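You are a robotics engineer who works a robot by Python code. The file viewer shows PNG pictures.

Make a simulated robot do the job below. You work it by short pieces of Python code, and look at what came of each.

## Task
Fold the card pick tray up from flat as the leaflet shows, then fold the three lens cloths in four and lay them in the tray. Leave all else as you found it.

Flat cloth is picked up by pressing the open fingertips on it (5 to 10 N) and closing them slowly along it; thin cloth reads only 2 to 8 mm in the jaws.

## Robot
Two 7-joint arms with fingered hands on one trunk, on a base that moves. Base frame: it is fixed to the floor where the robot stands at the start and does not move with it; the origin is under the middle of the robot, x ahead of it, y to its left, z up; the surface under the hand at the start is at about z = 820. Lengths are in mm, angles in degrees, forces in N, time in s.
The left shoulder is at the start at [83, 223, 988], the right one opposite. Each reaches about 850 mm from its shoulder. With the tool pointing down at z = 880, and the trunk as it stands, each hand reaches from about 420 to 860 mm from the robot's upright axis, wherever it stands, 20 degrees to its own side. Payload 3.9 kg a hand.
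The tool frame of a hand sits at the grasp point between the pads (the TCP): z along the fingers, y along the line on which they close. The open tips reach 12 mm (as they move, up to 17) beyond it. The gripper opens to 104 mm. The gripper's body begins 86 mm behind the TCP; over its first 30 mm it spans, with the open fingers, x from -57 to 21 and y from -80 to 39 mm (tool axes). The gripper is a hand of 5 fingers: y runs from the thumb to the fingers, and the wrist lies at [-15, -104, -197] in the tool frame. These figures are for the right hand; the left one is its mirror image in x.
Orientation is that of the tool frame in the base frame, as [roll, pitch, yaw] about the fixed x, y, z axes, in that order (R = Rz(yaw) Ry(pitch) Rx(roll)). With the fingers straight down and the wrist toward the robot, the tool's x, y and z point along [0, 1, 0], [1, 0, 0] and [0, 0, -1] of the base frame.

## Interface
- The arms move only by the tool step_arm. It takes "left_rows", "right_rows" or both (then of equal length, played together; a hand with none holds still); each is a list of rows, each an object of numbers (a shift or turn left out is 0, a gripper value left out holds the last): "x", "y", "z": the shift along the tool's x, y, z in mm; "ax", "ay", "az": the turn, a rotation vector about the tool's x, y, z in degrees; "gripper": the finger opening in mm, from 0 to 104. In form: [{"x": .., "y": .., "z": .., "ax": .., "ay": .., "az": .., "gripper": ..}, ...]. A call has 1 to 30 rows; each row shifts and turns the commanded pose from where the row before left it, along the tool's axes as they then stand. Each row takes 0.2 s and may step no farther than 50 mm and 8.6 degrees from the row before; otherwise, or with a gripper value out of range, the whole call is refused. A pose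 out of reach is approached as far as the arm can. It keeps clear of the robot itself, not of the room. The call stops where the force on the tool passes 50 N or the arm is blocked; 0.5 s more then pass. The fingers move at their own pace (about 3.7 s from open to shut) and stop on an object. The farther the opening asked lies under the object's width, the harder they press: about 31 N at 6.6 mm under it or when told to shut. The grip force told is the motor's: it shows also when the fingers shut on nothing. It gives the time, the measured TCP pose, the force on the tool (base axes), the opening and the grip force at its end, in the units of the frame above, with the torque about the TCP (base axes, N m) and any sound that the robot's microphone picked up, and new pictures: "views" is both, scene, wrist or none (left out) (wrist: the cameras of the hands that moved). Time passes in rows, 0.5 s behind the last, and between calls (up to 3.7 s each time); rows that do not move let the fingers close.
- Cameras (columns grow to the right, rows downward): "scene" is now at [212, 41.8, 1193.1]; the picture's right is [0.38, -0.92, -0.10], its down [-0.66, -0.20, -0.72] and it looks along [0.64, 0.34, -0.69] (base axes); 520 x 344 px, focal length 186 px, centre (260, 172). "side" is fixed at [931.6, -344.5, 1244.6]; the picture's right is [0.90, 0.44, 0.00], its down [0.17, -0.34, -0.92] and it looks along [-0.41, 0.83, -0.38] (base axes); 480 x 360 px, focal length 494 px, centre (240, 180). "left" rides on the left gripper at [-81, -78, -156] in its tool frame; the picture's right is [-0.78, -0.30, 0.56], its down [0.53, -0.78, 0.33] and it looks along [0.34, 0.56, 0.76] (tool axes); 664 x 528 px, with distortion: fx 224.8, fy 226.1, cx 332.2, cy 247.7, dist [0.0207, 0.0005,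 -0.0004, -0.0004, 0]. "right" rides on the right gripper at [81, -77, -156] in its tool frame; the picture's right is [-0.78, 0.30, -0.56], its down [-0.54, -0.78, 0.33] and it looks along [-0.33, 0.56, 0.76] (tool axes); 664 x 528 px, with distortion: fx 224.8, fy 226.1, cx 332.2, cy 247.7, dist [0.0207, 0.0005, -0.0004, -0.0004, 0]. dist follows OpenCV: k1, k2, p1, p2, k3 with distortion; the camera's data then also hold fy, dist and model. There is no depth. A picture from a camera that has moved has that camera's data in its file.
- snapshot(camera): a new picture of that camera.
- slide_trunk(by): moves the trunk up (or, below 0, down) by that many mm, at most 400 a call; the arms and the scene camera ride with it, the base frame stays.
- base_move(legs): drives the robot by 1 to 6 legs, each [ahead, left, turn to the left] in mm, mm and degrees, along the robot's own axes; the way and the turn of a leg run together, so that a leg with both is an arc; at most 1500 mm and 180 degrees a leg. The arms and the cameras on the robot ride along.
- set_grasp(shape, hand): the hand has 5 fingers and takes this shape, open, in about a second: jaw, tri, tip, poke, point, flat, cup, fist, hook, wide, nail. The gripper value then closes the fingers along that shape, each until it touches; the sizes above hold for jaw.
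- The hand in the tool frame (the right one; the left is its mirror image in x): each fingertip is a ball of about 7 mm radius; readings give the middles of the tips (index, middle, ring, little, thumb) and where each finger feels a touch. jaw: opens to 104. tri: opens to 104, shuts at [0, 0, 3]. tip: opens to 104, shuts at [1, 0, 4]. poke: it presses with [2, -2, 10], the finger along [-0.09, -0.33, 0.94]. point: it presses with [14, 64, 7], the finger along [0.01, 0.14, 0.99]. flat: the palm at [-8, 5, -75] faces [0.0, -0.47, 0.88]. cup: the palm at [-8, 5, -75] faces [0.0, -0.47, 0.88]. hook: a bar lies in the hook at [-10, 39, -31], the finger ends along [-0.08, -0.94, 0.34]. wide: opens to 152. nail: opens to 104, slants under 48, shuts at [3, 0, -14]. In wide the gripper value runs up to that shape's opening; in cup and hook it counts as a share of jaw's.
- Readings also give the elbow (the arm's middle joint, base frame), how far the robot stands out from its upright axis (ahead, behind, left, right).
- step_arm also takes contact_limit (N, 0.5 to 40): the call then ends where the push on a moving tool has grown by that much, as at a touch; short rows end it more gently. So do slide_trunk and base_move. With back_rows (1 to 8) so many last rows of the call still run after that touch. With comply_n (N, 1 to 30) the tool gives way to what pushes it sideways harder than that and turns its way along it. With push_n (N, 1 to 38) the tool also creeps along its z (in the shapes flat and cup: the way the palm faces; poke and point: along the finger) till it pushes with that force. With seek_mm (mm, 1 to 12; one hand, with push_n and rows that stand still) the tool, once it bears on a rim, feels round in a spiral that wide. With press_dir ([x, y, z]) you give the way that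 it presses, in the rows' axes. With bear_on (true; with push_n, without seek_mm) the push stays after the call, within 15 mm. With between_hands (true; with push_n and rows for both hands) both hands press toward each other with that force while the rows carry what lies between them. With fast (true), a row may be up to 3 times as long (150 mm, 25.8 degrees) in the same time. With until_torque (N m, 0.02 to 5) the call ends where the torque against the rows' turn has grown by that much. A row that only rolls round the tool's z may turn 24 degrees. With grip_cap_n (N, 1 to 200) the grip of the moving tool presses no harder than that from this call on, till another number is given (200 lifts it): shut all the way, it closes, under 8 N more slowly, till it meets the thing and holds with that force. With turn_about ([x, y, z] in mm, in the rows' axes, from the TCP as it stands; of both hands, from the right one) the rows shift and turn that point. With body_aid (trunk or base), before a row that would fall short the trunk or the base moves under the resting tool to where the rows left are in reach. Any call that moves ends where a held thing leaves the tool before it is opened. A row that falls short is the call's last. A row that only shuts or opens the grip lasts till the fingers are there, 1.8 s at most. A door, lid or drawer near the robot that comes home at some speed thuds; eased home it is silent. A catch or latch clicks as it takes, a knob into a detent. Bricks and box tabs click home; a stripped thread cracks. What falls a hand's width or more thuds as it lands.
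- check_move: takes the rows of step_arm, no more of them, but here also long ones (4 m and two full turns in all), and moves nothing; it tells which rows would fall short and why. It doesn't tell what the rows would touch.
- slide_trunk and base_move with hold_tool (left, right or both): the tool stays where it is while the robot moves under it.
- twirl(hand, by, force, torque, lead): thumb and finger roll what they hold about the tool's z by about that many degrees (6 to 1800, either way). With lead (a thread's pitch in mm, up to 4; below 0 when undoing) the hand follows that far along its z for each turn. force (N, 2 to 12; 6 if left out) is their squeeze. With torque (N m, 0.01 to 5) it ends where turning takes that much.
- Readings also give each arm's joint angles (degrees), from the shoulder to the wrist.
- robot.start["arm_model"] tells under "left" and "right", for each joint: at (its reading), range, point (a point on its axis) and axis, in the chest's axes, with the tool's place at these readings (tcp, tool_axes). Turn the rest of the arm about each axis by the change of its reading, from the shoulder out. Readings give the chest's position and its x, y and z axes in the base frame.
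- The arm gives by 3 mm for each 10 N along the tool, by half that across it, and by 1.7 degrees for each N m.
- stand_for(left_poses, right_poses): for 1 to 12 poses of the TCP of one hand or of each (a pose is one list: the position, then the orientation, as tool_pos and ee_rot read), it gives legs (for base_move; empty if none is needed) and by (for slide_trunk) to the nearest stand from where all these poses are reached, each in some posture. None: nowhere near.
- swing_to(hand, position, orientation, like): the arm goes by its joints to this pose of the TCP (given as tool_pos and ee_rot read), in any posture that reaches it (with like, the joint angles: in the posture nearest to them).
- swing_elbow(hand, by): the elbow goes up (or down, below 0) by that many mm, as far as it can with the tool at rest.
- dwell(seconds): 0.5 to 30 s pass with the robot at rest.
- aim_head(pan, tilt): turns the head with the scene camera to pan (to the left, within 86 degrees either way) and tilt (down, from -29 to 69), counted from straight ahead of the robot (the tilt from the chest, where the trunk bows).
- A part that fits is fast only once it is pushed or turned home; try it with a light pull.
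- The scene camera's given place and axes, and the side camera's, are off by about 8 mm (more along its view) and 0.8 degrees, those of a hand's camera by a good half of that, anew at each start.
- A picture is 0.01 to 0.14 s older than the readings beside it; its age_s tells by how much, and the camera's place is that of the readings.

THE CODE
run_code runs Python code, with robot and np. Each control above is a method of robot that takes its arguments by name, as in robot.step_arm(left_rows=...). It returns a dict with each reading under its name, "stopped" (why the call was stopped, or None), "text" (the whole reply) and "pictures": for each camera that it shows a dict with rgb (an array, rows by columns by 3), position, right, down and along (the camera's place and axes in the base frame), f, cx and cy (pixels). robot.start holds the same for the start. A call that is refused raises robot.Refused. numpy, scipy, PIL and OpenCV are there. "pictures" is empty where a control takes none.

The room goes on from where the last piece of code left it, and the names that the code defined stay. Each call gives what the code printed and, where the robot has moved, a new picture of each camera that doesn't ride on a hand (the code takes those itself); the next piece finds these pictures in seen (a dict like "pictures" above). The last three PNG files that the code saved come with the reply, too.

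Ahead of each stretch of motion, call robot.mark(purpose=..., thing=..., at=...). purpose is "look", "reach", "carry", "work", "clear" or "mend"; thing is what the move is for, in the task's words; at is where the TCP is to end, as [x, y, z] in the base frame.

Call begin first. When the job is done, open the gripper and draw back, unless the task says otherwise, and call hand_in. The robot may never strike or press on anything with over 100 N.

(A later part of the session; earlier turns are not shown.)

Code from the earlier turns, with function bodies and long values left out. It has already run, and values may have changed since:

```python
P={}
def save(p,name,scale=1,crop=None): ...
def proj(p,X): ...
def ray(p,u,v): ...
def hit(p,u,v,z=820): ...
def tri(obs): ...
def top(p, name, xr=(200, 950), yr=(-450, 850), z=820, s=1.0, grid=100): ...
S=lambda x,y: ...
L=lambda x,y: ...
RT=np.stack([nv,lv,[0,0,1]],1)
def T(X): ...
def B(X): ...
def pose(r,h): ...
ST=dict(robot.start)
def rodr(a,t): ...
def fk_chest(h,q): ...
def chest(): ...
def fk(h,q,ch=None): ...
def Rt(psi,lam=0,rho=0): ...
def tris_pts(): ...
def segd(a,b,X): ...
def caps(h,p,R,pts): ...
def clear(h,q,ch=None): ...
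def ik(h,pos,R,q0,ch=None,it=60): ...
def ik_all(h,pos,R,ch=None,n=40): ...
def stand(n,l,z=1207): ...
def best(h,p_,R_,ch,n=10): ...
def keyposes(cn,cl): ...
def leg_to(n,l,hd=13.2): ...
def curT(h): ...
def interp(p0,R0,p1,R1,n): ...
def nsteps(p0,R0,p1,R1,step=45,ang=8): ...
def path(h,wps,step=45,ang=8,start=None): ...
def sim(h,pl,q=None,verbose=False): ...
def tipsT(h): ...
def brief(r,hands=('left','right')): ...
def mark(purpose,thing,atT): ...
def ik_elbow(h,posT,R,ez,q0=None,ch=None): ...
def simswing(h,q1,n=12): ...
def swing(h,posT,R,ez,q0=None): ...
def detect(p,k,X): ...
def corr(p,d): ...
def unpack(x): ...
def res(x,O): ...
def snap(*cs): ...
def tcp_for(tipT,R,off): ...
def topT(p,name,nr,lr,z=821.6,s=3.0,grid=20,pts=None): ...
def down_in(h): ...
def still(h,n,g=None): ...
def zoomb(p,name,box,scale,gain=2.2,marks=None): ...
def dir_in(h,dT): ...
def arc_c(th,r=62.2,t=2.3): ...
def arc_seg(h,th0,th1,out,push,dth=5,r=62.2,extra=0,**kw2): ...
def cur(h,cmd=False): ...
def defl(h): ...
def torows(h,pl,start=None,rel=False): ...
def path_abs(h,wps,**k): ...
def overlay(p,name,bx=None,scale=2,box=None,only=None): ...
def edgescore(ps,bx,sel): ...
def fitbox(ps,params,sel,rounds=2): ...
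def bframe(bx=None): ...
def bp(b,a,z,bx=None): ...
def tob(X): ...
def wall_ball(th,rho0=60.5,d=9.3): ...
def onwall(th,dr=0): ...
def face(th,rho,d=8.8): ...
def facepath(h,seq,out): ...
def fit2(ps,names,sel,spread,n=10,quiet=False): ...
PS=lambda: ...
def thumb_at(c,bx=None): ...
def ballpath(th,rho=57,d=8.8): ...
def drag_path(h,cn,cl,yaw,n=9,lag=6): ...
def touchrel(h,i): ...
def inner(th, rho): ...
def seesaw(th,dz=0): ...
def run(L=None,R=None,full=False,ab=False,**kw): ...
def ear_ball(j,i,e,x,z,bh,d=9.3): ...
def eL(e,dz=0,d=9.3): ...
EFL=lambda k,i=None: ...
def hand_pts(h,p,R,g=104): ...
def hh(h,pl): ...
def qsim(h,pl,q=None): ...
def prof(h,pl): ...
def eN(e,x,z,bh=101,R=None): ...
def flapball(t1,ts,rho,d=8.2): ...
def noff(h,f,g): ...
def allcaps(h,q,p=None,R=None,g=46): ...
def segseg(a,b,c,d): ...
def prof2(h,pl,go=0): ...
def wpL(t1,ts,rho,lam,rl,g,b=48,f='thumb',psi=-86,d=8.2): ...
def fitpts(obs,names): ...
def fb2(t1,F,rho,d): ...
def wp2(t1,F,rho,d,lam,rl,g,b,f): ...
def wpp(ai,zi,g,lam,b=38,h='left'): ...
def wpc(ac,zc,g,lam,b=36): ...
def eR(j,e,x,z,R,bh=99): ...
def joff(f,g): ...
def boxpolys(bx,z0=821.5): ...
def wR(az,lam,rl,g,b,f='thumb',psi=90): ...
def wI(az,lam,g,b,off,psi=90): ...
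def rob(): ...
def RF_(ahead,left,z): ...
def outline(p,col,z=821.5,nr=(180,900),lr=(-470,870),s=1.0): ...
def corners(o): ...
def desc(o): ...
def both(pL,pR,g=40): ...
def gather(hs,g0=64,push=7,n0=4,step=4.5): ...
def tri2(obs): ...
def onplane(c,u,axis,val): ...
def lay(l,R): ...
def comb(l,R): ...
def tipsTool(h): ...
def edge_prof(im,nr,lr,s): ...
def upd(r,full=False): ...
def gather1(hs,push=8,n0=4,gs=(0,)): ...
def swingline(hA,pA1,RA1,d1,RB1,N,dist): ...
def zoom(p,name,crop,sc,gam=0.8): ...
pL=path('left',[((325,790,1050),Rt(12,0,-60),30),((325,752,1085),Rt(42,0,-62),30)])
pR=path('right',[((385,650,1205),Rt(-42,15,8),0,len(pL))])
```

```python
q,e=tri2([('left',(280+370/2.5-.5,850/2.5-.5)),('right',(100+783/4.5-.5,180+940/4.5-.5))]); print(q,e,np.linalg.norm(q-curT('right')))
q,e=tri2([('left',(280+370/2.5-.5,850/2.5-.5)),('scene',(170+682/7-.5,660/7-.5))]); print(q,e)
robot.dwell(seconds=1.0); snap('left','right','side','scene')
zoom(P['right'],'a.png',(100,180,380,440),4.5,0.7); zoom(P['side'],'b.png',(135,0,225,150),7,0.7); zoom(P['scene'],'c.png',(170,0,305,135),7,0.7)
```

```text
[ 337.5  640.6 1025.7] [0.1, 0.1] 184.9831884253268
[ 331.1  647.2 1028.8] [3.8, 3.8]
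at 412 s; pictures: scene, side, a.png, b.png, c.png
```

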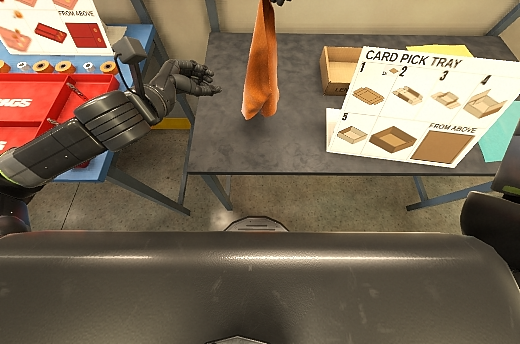

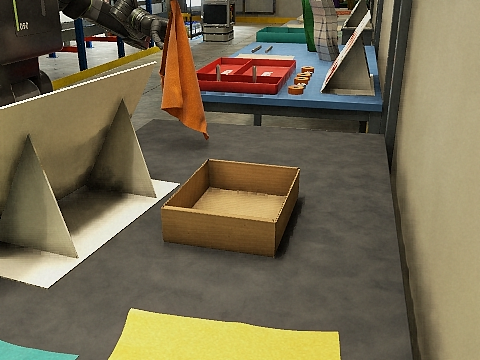

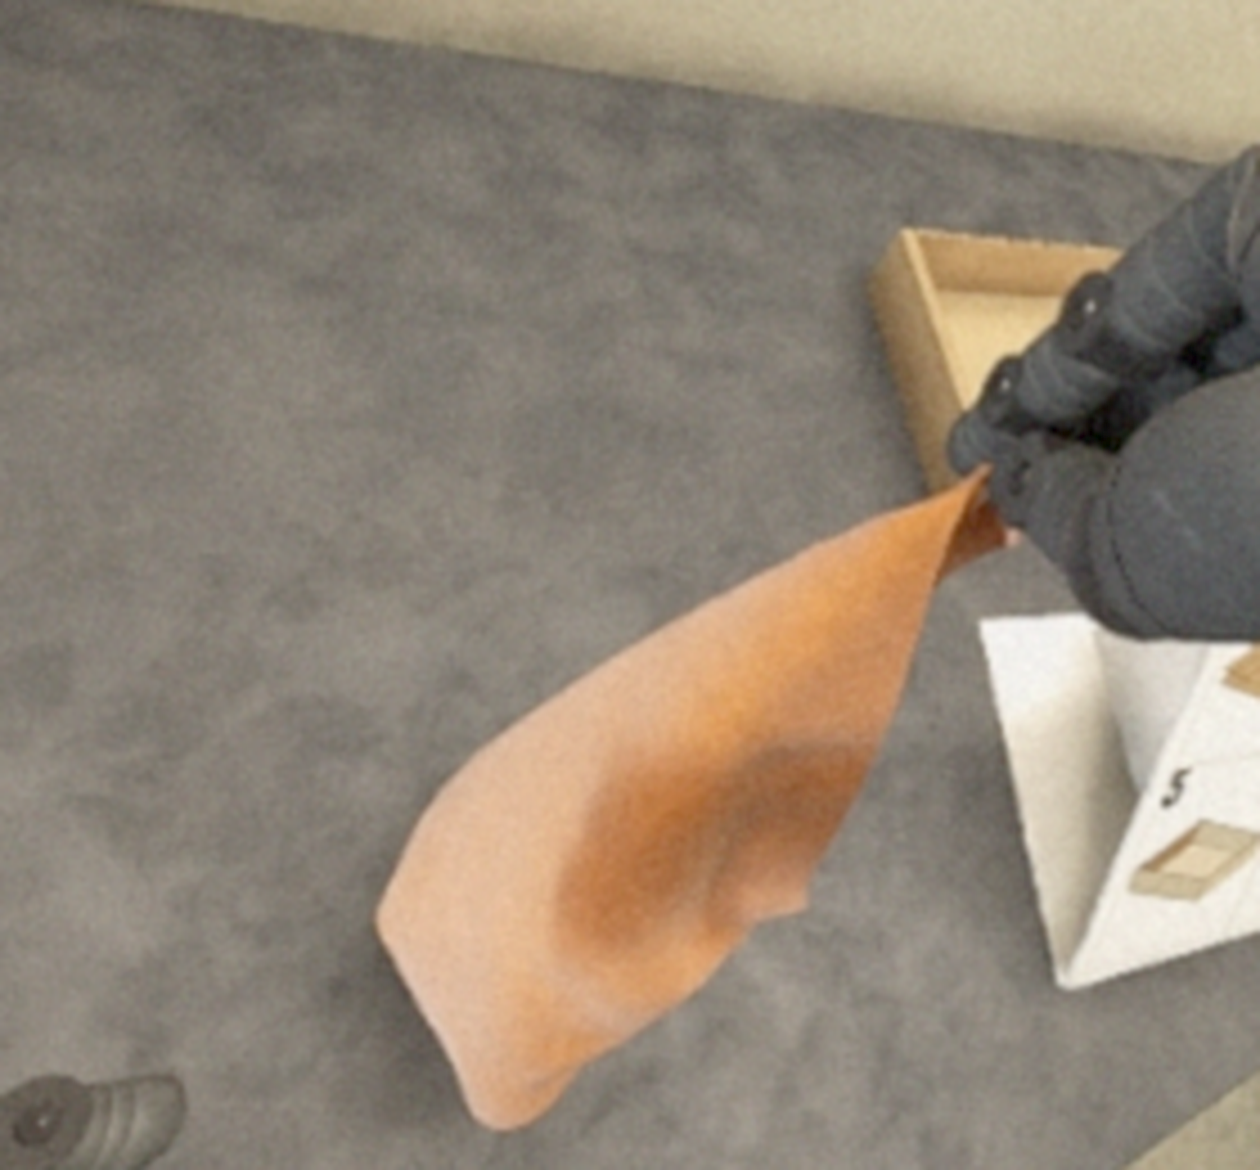

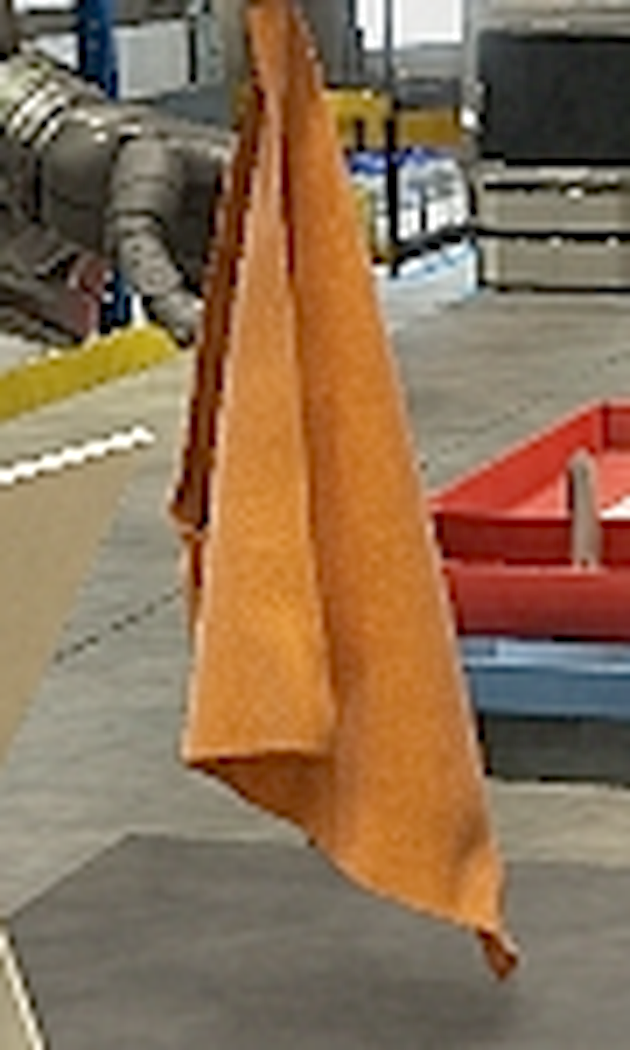

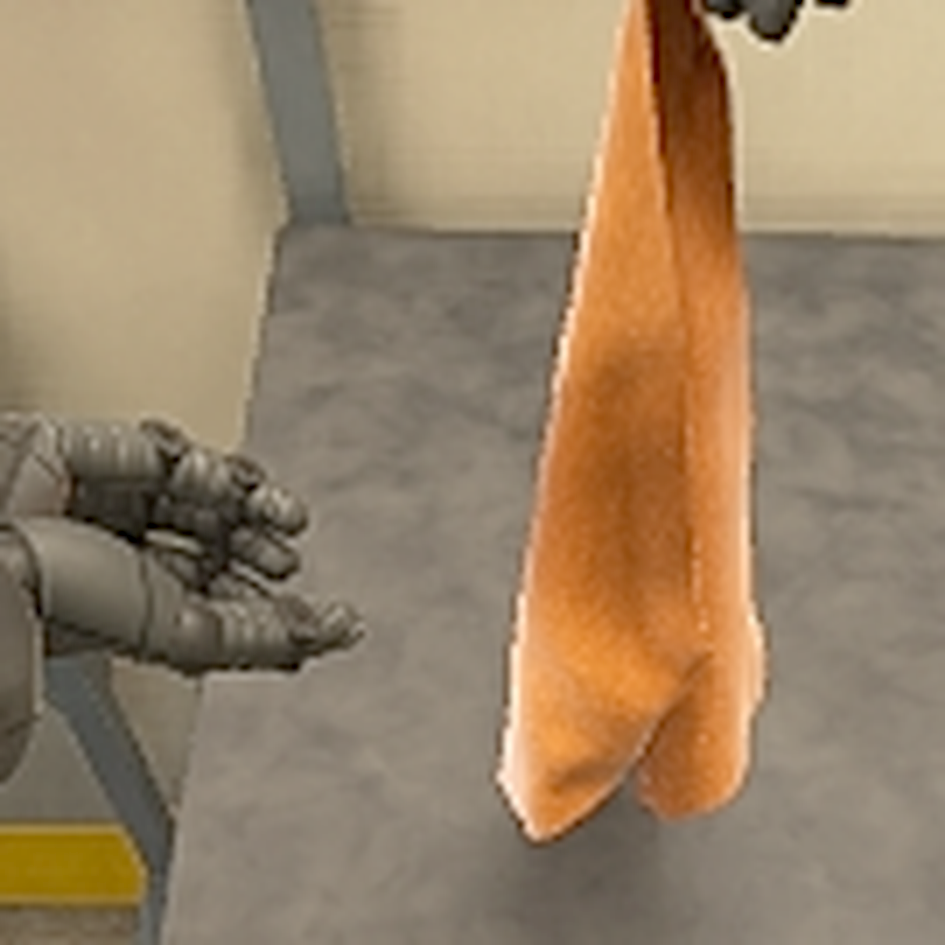

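```python
for pos in[(400,650,1205)]:
  for psi,lam,rho in[(-20,15,-20),(0,15,-30),(0,25,-40),(20,20,-40),(0,40,-45),(-20,40,-45),(20,40,-45),(0,55,-45),(-20,60,-45)]:
    R=Rt(psi,lam,rho); pR=path('right',[(pos,R,0)])
    dg=T(R@np.array([1,0,1.])/2**.5)
    t=robot.check_move(right_rows=torows('right',pR))['text']
    print(psi,lam,rho,'diag',np.round(R@np.array([1,0,1.])/2**.5@RT,2),end=' '); q=prof('right',pR[-1:]); print('  ',t[:160].split('\n')[0],np.round(T(fk('right',q)[2][3])))
```

```text
-20 15 -20 diag [ 0.36  0.32 -0.88] 268p [127, 1, -105, 84, 77, -105, 88]
   every row is in reach [ 187.  462. 1394.]
0 15 -30 diag [ 0.25  0.26 -0.93] 274p [129, 4, -105, 93, 72, -99, 75]
   every row is in reach [ 183.  443. 1400.]
0 25 -40 diag [ 0.42  0.09 -0.9 ] 281p [131, -3, -112, 94, 67, -104, 81]
   every row is in reach [ 176.  484. 1407.]
20 20 -40 diag [ 0.29  0.2  -0.94] 277p [132, 8, -109, 107, 60, -90, 71]
   every row is in reach [ 172.  419. 1413.]
0 40 -45 diag [ 0.64  0.   -0.77] 282p [133, -11, -121, 96, 62, -109, 94]
   every row is in reach [ 164.  524. 1410.]
-20 40 -45 diag [ 0.6  -0.22 -0.77] 285p!3 [131, -22, -129, 75, 78, -114, 91]
   right hand would fall short: row 7 (row 7: the arm would meet the robot's body; short by 2.0 mm and 6.0 degrees; no clear posture reaches the last pose from her [ 155.  584. 1388.]
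20 40 -45 diag [ 0.6   0.22 -0.77] 274p [134, 1, -119, 114, 47, -99, 94]
   every row is in reach [ 166.  458. 1422.]
0 55 -45 diag [ 0.82  0.   -0.57] 280p [135, -18, -129, 98, 61, -112, 110]
   every row is in reach [ 149.  562. 1409.]
-20 60 -45 diag [ 0.81 -0.3  -0.5 ] 256p!47 [131, -22, -137, 80, 74, -114, 107]
   right hand would fall short: row 6, 7, 8 (row 6: the arm would meet the robot's body; short by 1.0 mm and 5.0 degrees; the last pose is in reach with the trunk  [ 157.  582. 1388.]
at 414 s; pictures: scene, side
```

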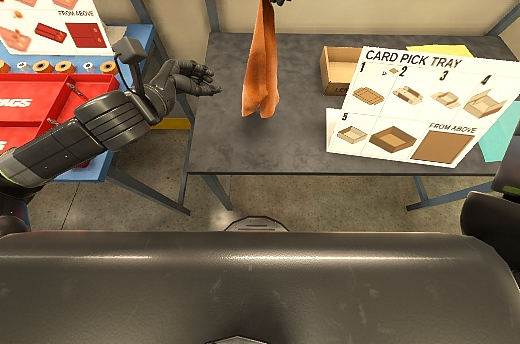

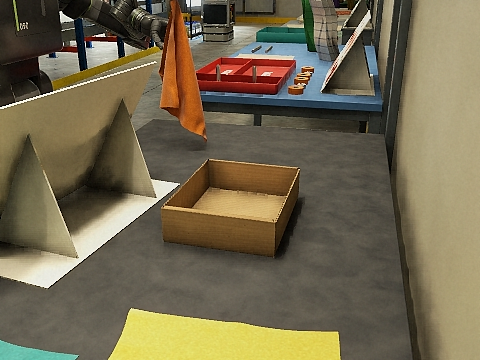

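```python
pR=path('right',[((390,645,1205),Rt(-15,8,-40),0,8)])
pL=path('left',[((335,795,995),Rt(10,0,-60),32,6)])
prof('left',pL); prof('right',pR); both(pL,pR,30)
t=robot.check_move(left_rows=torows('left',pL)+[{'x':0}]*(len(pR)-len(pL)),right_rows=torows('right',pR))['text']; print(t[:200])
if t.startswith('every'):
    mark('mend','orange lens cloth',(335,795,995))
    r=run(L=pL,R=pR); robot.dwell(seconds=2.0); snap('left','right','side','scene')
    zoom(P['left'],'a.png',(200,0,664,440),2.2,0.7); zoom(P['side'],'b.png',(135,0,225,150),7,0.7); zoom(P['scene'],'c.png',(170,0,305,135),7,0.7)
```

```text
384p 386p 388p 391p 393p 396p [37, 67, -55, 128, 31, -27, 109]
255p 258p 262p 265p 268p 270p 273p 275p [129, -8, -112, 73, 84, -110, 69]
hands (101, 'cam-cam')
every row is in reach
left fingertips at the last pose, as now bent (base frame): [[168.0, 853.0, 998.0], [165.0, 861.0, 984.0], [160.0, 872.0, 971.0], [155.0, 889.0, 964.0], [125.0, 839.0, 993.0]]
ri
t 416.9 stopped: None {}
  left TCP [335.5 795.4 995. ] F [0.  1.9 0.1] w 32.5 gf 0.0 idx [-292.1  504.1  176.5] thumb [-337.6  498.7  171.3] touch [] q [36, 67, -55, 128, 31, -27, 109] clr (396, 'palm')
  right TCP [ 390.9  644.1 1203.4] F [-0.4  0.4  0. ] w 0.0 gf 31.2 idx [-246.1  358.8  373.8] thumb [-249.3  356.7  383.5] touch [] q [124, -6, -106, 74, 77, -115, 69] clr (272, 'palm')
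at 419 s; pictures: scene, side, a.png, b.png, c.png
```

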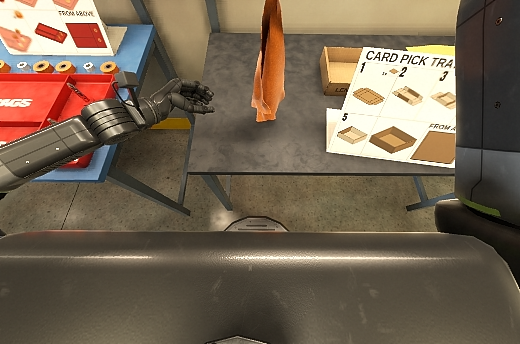

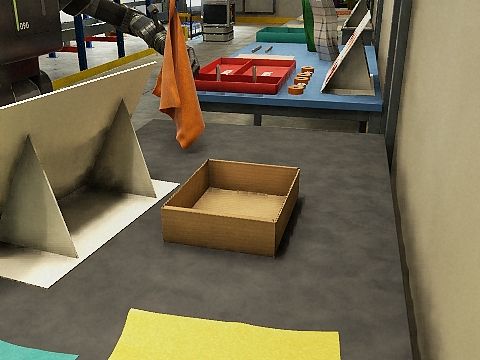

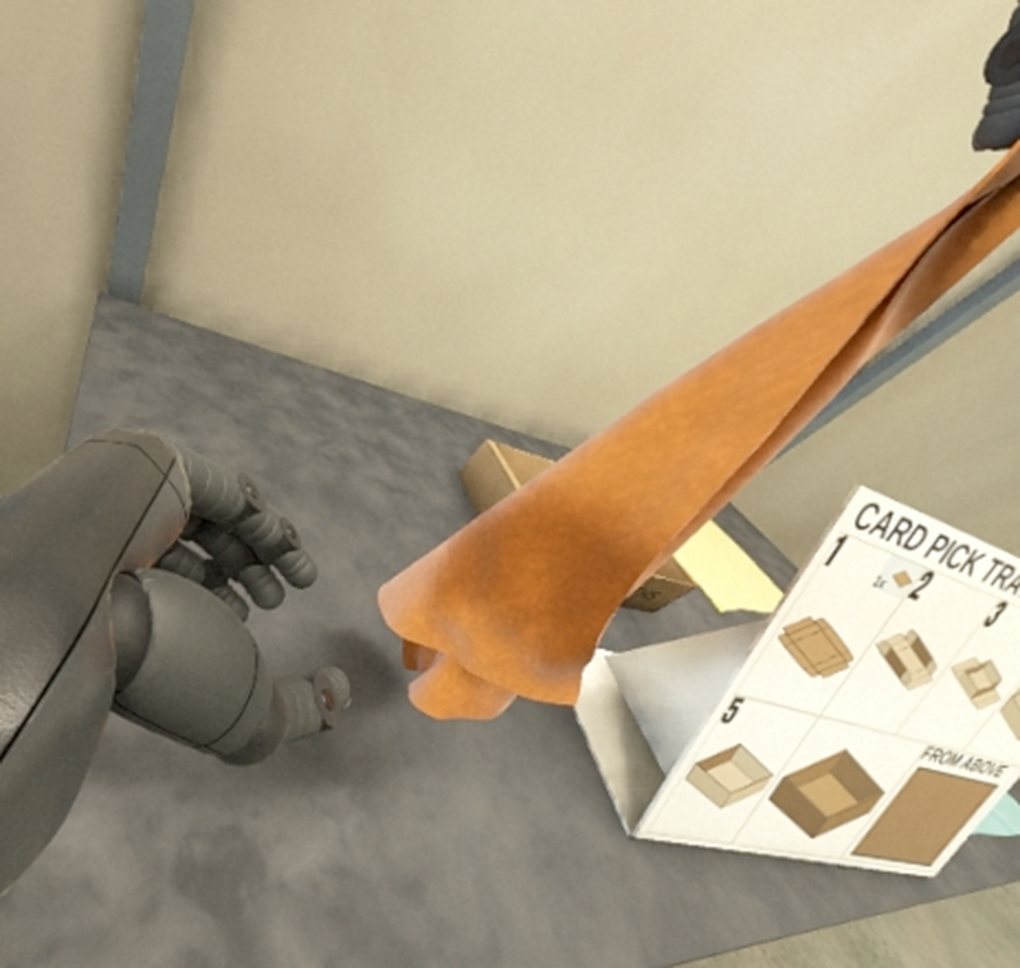

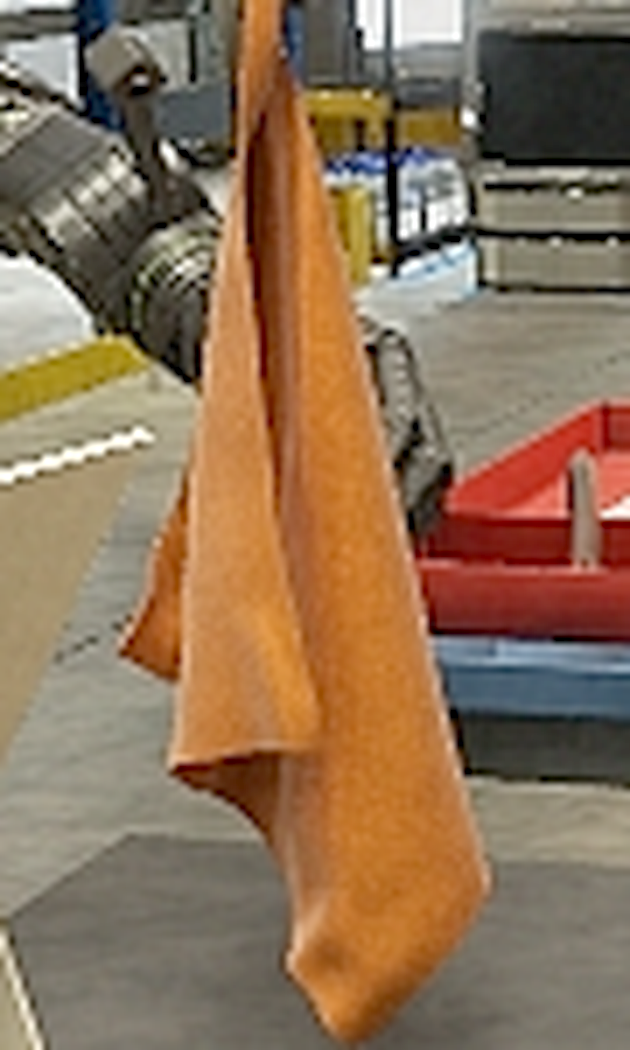

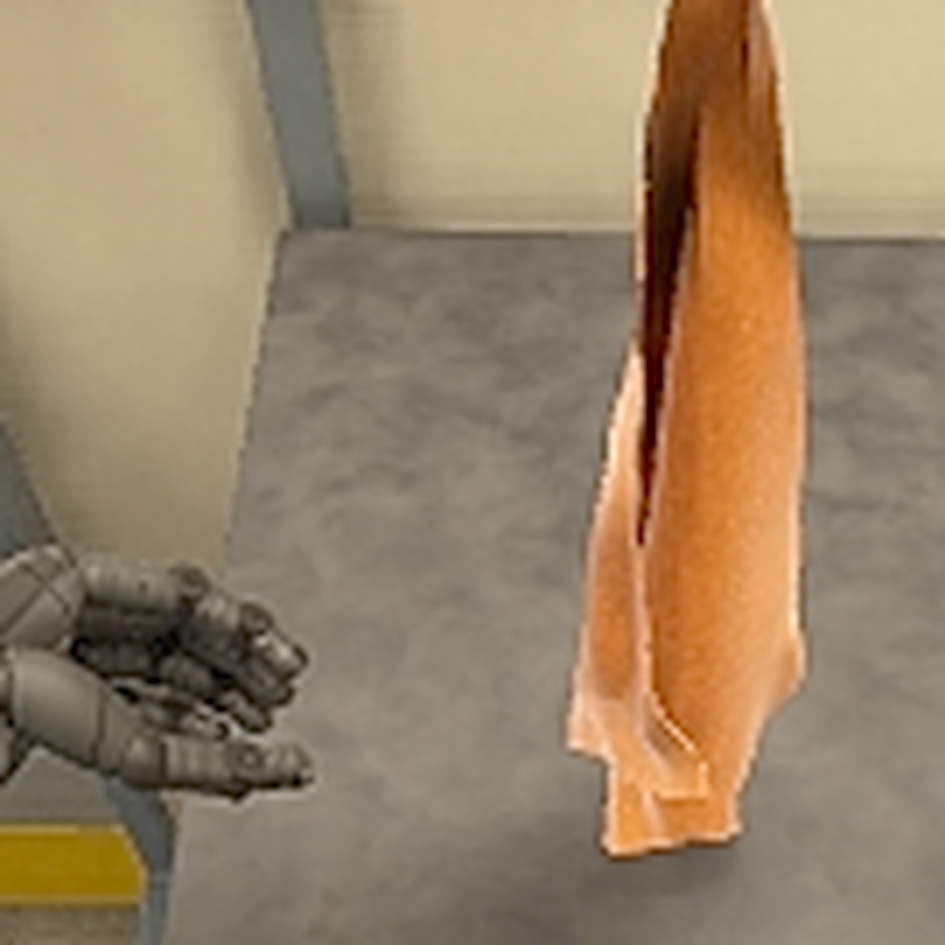

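```python
q,e=tri2([('left',(200+578/2.2-.5,705/2.2-.5)),('side',(135+120/7-3.5,650/7-3))]); print(q,e,np.linalg.norm(q-curT('right')))
q,e=tri2([('left',(200+578/2.2-.5,705/2.2-.5)),('scene',(170+708/7-.5,797/7-.5))]); print(q,e,np.linalg.norm(q-curT('right')))
robot.dwell(seconds=1.5); snap('left','right','side','scene')
zoom(P['left'],'a.png',(300,150,560,380),4.5,0.7); zoom(P['right'],'b.png',(0,100,400,528),2.5,0.7); zoom(P['scene'],'c.png',(170,0,305,135),7,0.7)
```

```text
[318.3 626.9 972.9] [2.9, 2.9] 242.27432798379618
[315.9 634.8 973.8] [4.4, 4.4] 241.71812095910408
at 424 s; pictures: scene, side, a.png, b.png, c.png
```

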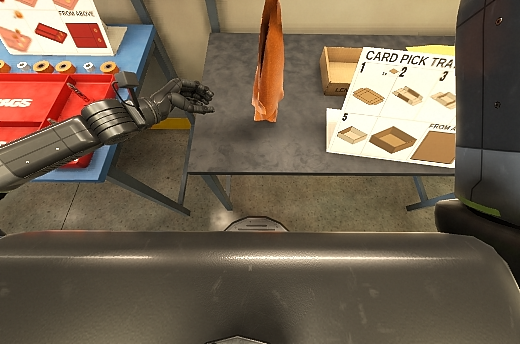

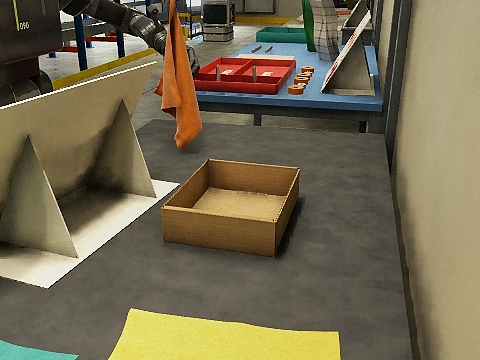

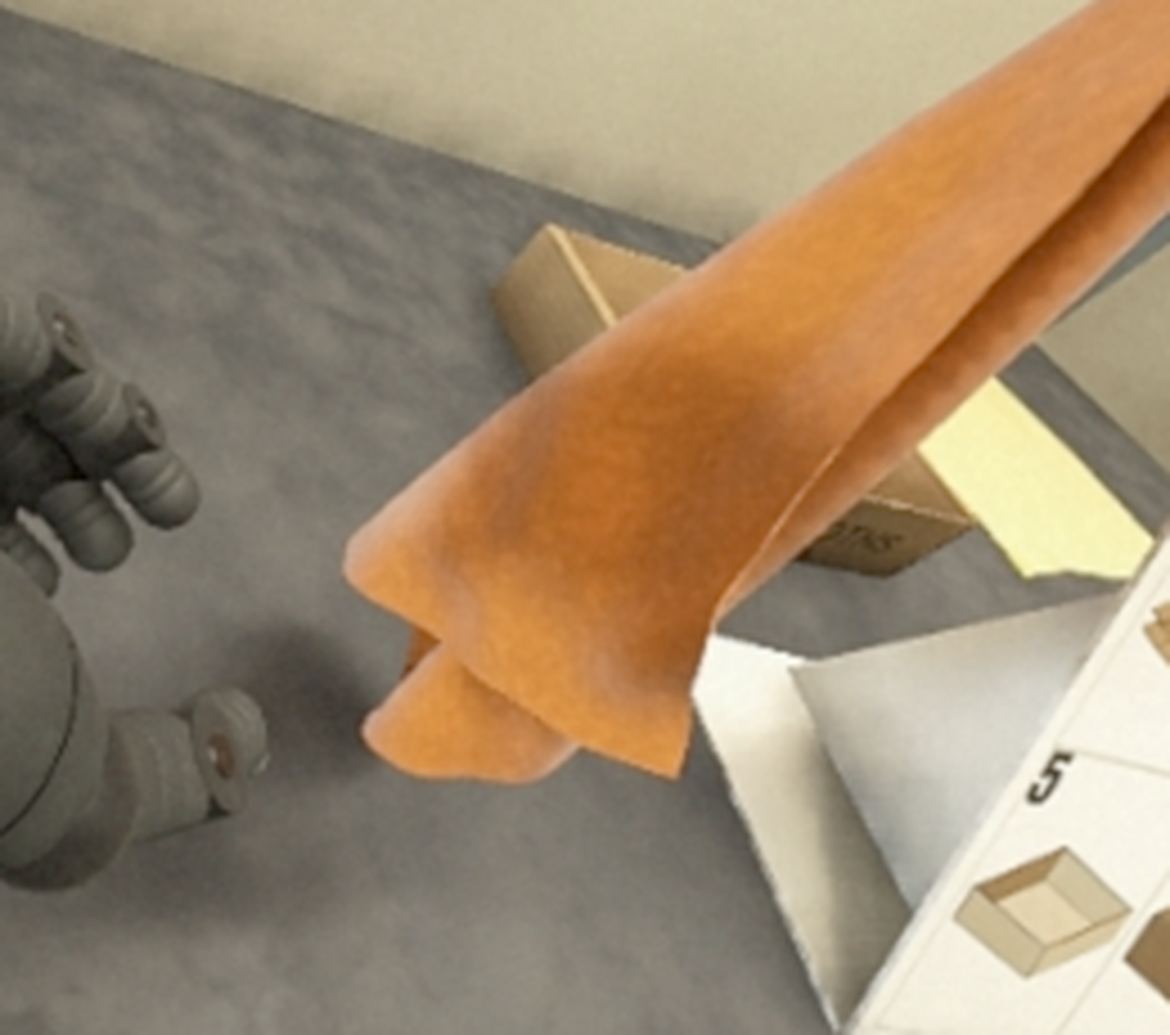

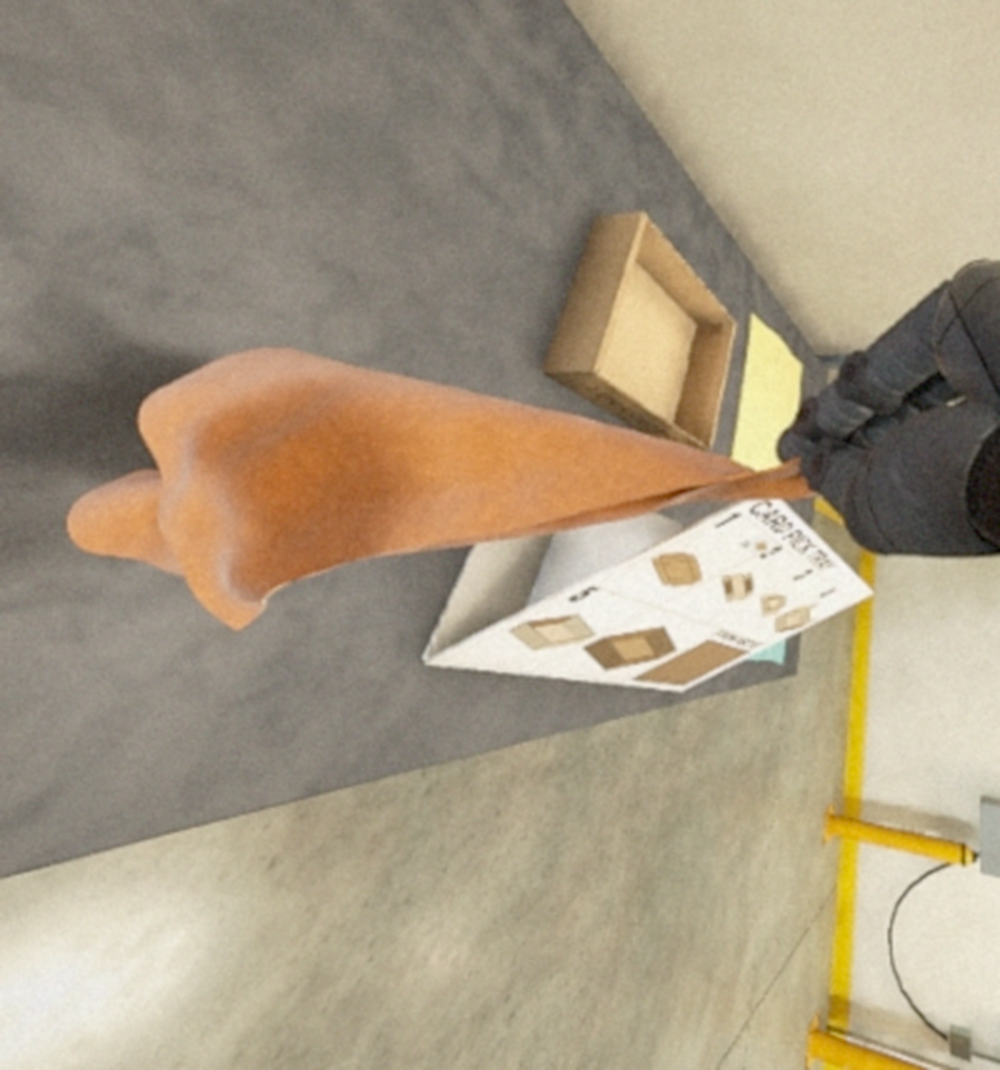

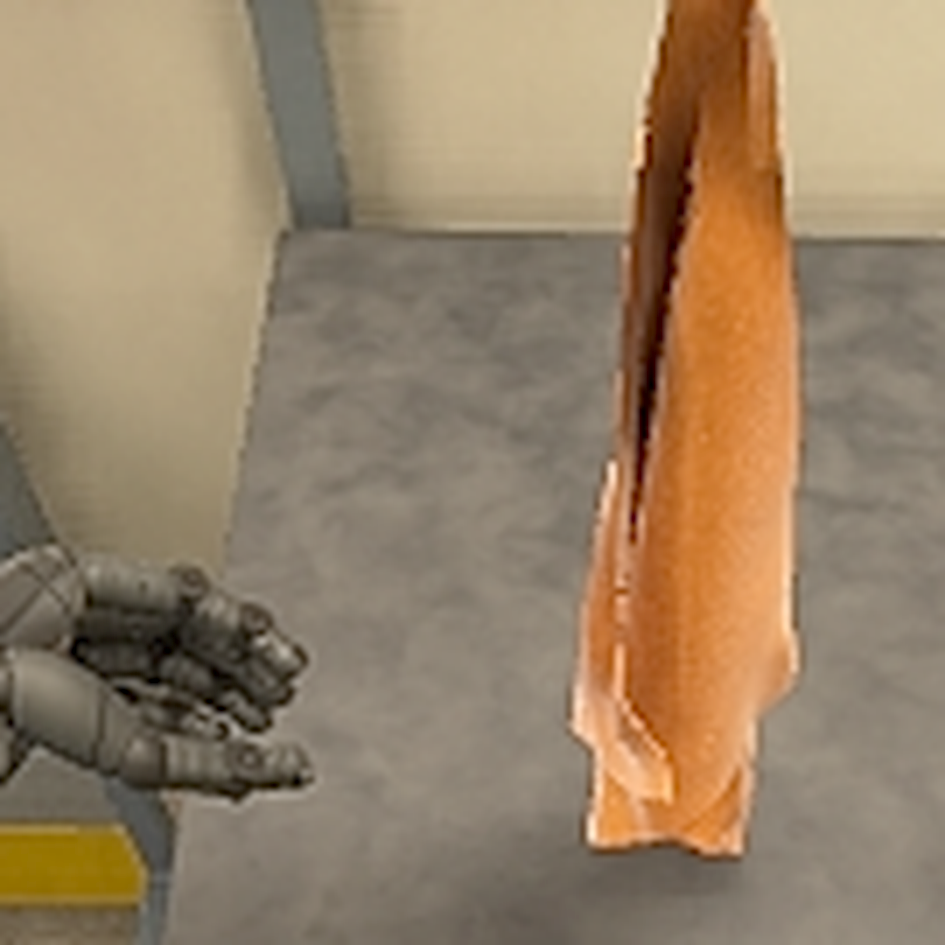

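```python
q,e=tri2([('left',(300+680/4.5-.5,150+778/4.5-.5)),('right',(238/2.5-.5,100+630/2.5-.5))]); print('corner',q,e,np.linalg.norm(q-curT('right')))
for a,b in[((693,690),(268,597)),((718,620),(300,577)),((560,730),(195,590))]:
    print(tri2([('left',(300+a[0]/4.5-.5,150+a[1]/4.5-.5)),('right',(b[0]/2.5-.5,100+b[1]/2.5-.5))]))
def tryp(h,wps):
    pl=path(h,wps); t=robot.check_move(**{h+'_rows':torows(h,pl)})['text']; q=prof(h,pl[-1:]) if False else None
    q=np.array(ST[h+'_joint angles'],float); off=cur(h)[0]-fk(h,q)[0]; cl=999
    for a,b,g in pl: q,e=ik(h,a-off,b,q); cl=min(cl,clear(h,q)[0])
    return t[:110].split('\n')[0],np.round(q).astype(int).tolist(),np.round(T(fk(h,q)[2][3])).tolist(),cl
for pos in[(450,650,1205),(450,720,1205),(420,720,1205)]:
    print('R',pos,tryp('right',[(pos,Rt(-15,8,-40),0)]))
    for psi,lam,rho in[(75,0,-60),(75,0,-80),(90,-20,-75)]:
        c=np.array(pos)+(-62,0,-225); print('   L',psi,lam,rho,tryp('left',[(c,Rt(psi,lam,rho),30)]))
```

```text
corner [319.4 644.6 969.3] [0.3, 0.3] 244.77604049416288
(array([332.6, 651.5, 988.5]), [0.4, 0.4])
(array([ 341.1,  655. , 1005.5]), [0.0, 0.0])
(array([335.1, 659.8, 956.9]), [3.0, 3.0])
R (450, 650, 1205) ('every row is in reach', [115, -10, -100, 56, 61, -114, 55], [213.0, 526.0, 1331.0], 274)
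   L 75 0 -60 ('every row is in reach', [33, -4, -61, 103, -43, -109, 136], [100.0, 852.0, 934.0], 184)
   L 75 0 -80 ('every row is in reach', [17, -7, -55, 100, -69, -85, 149], [17.0, 840.0, 897.0], 177)
   L 90 -20 -75 ('every row is in reach', [22, -16, -52, 95, -61, -101, 160], [42.0, 791.0, 919.0], 159)
R (450, 720, 1205) ('right hand would fall short: row 3 (row 3: joint 2 at its end (1 is at the shoulder); short by 19.0 mm and 0.0', [110, -22, -90, 37, 48, -114, 47], [200.0, 589.0, 1301.0], 292)
   L 75 0 -60 ('every row is in reach', [31, 7, -58, 114, -39, -108, 135], [93.0, 916.0, 928.0], 245)
   L 75 0 -80 ('every row is in reach', [13, 3, -49, 110, -65, -81, 146], [0.0, 894.0, 888.0], 240)
   L 90 -20 -75 ('every row is in reach', [19, -6, -48, 107, -57, -100, 156], [34.0, 845.0, 902.0], 219)
R (420, 720, 1205) ("right hand would fall short: row 2 (row 2: the arm would meet the robot's body; short by 8.0 mm and 0.0 degree", [117, -22, -102, 46, 67, -114, 56], [188.0, 588.0, 1332.0], 303)
   L 75 0 -60 ('every row is in reach', [27, 7, -59, 118, -44, -110, 133], [74.0, 914.0, 917.0], 256)
   L 75 0 -80 ('every row is in reach', [9, 3, -51, 114, -68, -83, 146], [-22.0, 896.0, 883.0], 250)
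   L 90 -20 -75 ('every row is in reach', [15, -6, -50, 112, -60, -102, 155], [13.0, 845.0, 895.0], 231)
at 424 s; pictures: scene, side
```

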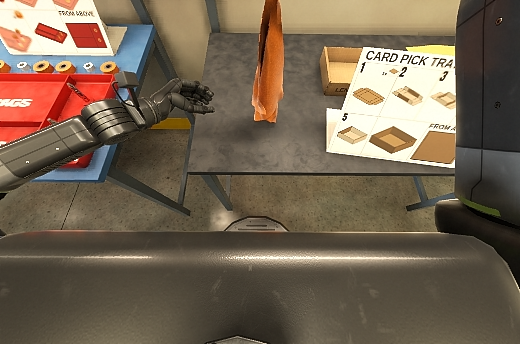

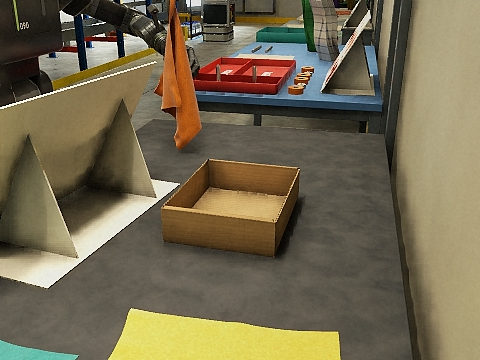

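```python
RG=Rt(78,0,-75); zt=RG[:,2]@RT; G=np.array([336,651,974.]); pre=G-48*zt; print(pre,zt)
wp=[((300,750,992),Rt(45,0,-68),38),(pre,RG,38)]
print(tryp('left',wp+[(G,RG,38)]))
pL=path('left',wp); both(pL,[cur('right')+(0,)],38)
if tryp('left',wp+[(G,RG,38)])[0].startswith('every'):
    mark('mend','orange lens cloth',pre)
    r=run(L=pL); snap('left','right','side','scene'); print(tipsT('left'))
    zoom(P['left'],'a.png',(280,150,540,400),4.5,0.7); zoom(P['right'],'b.png',(0,200,300,528),3,0.7); zoom(P['scene'],'c.png',(190,30,325,165),7,0.7)
```

```text
[290.64873459 660.63970904 986.42331416] [ 0.94481803 -0.20082727 -0.25881905]
('every row is in reach', [13, -7, -60, 105, -71, -95, 144], [-3.0, 836.0, 892.0], 196)
hands (114, 'cam-cam')
t 426.2 stopped: None {}
  left TCP [290.3 658.8 986.1] F [-1.8  1.2 -1.5] w 37.7 gf 0.0 idx [-344.7  392.3  169.9] thumb [-356.1  340.   163.4] touch [] q [11, -4, -66, 113, -74, -102, 142] clr (232, 'wrist')
[[301.4 683.  991.4]
 [296.5 684.1 974.9]
 [288.2 687.5 959.4]
 [273.1 691.6 948.6]
 [287.8 631.2 984.9]]
at 426 s; pictures: scene, side, a.png, b.png, c.png
```

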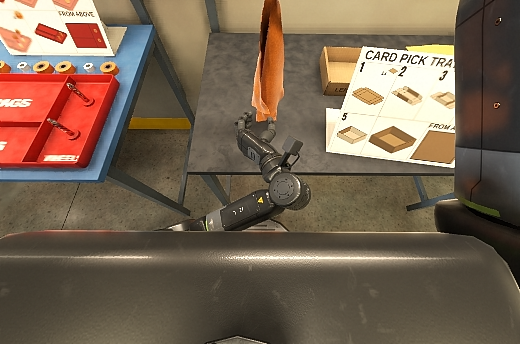

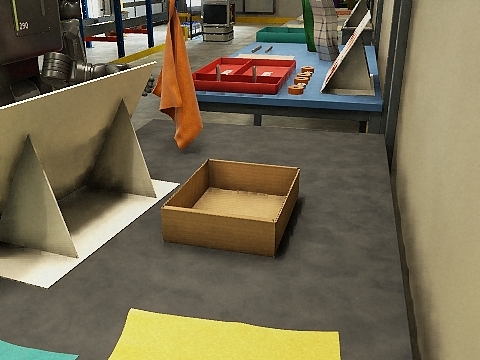

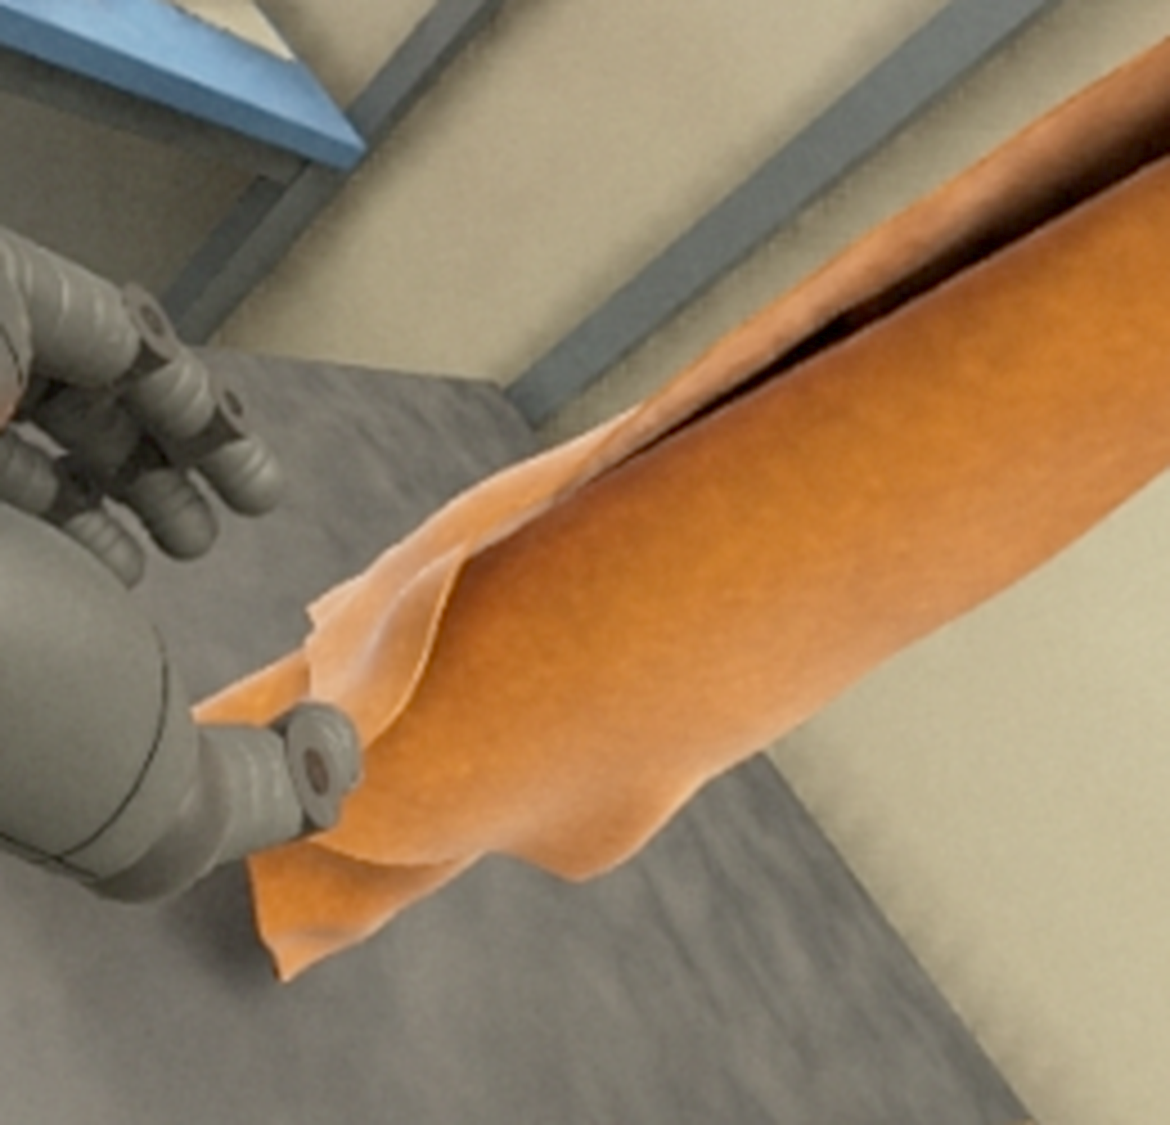

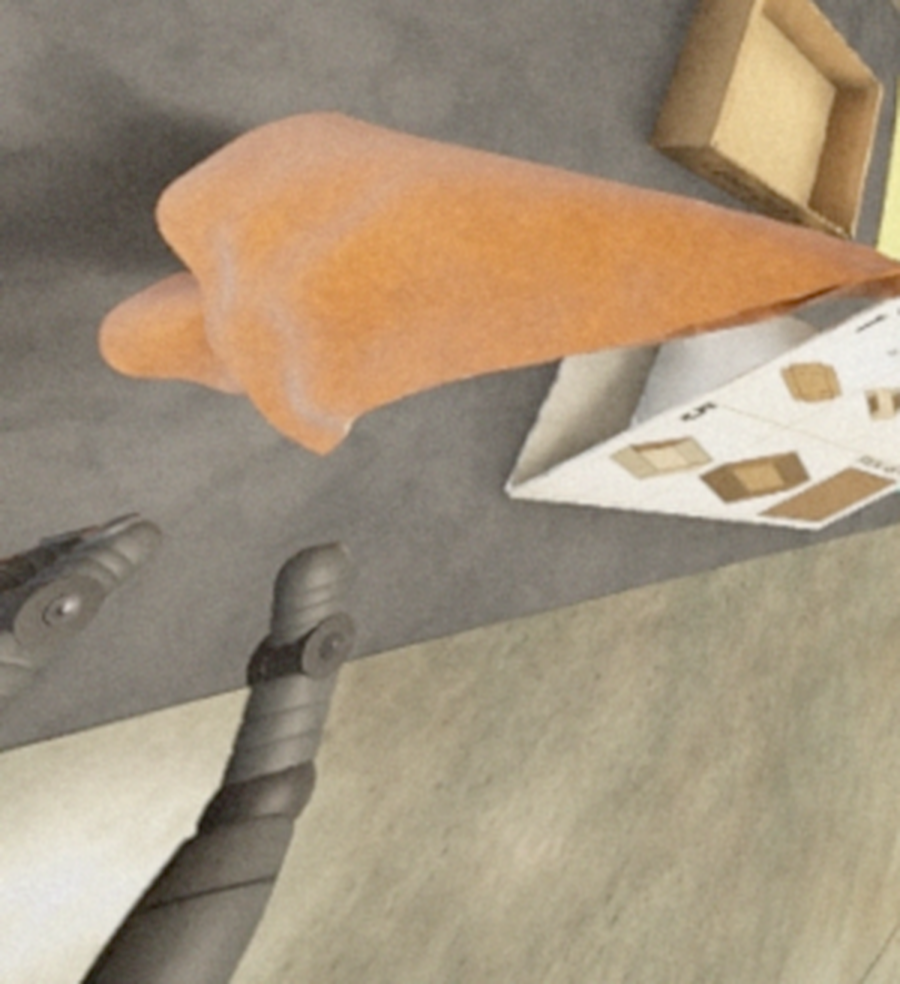

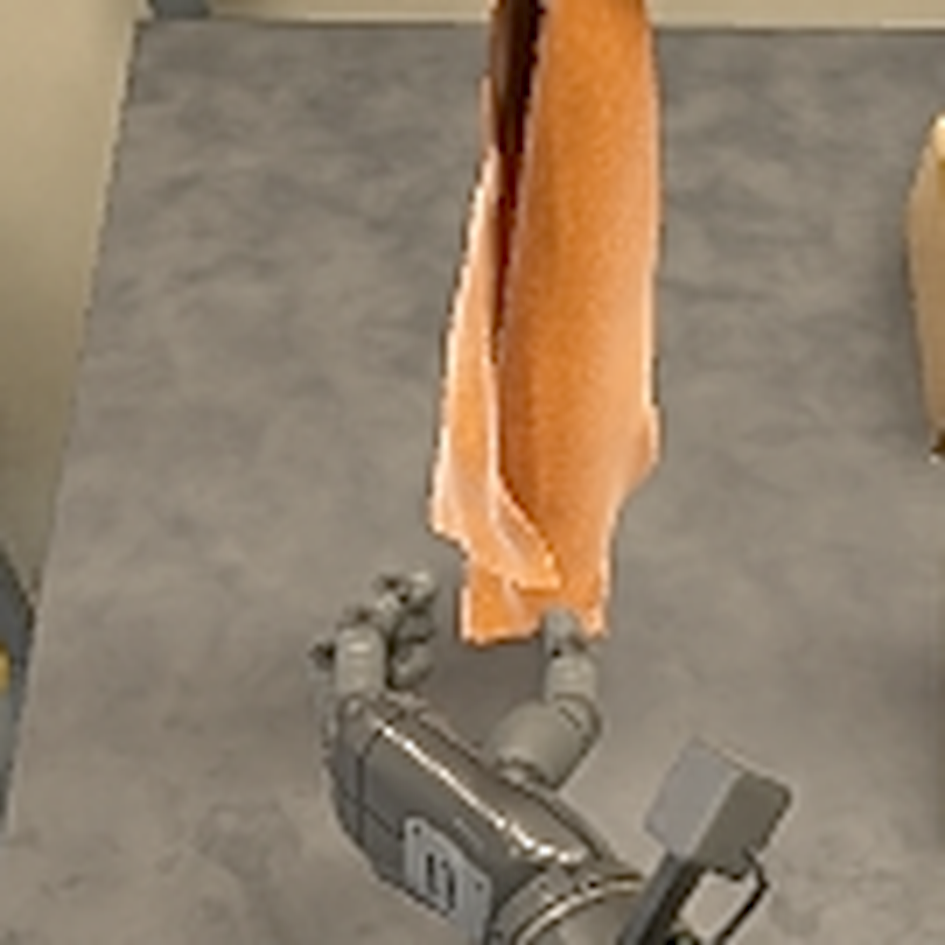

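```python
G=np.array([335,645,975.])
pL=path('left',[((298,651,984),RG,50),(G,RG,50,2)])
mark('mend','orange lens cloth',G)
r=run(L=pL); snap('left','right','side','scene'); print(tipsT('left'))
zoom(P['left'],'a.png',(280,150,540,400),4.5,0.7); zoom(P['right'],'b.png',(0,200,300,528),3,0.7); zoom(P['scene'],'c.png',(190,30,325,165),7,0.7)
```

```text
t 427.5 stopped: None {}
  left TCP [334.8 645.6 975.5] F [-1.8  1.1 -1.6] w 48.6 gf 0.0 idx [-298.5  386.8  159.1] thumb [-312.7  323.4  154.1] touch [] q [22, -3, -68, 105, -63, -105, 148] clr (194, 'wrist')
[[347.3 675.5 980.6]
 [342.4 676.8 963.5]
 [333.6 677.7 948.5]
 [319.3 684.6 936.4]
 [330.4 612.8 975.6]]
at 428 s; pictures: scene, side, a.png, b.png, c.png
```

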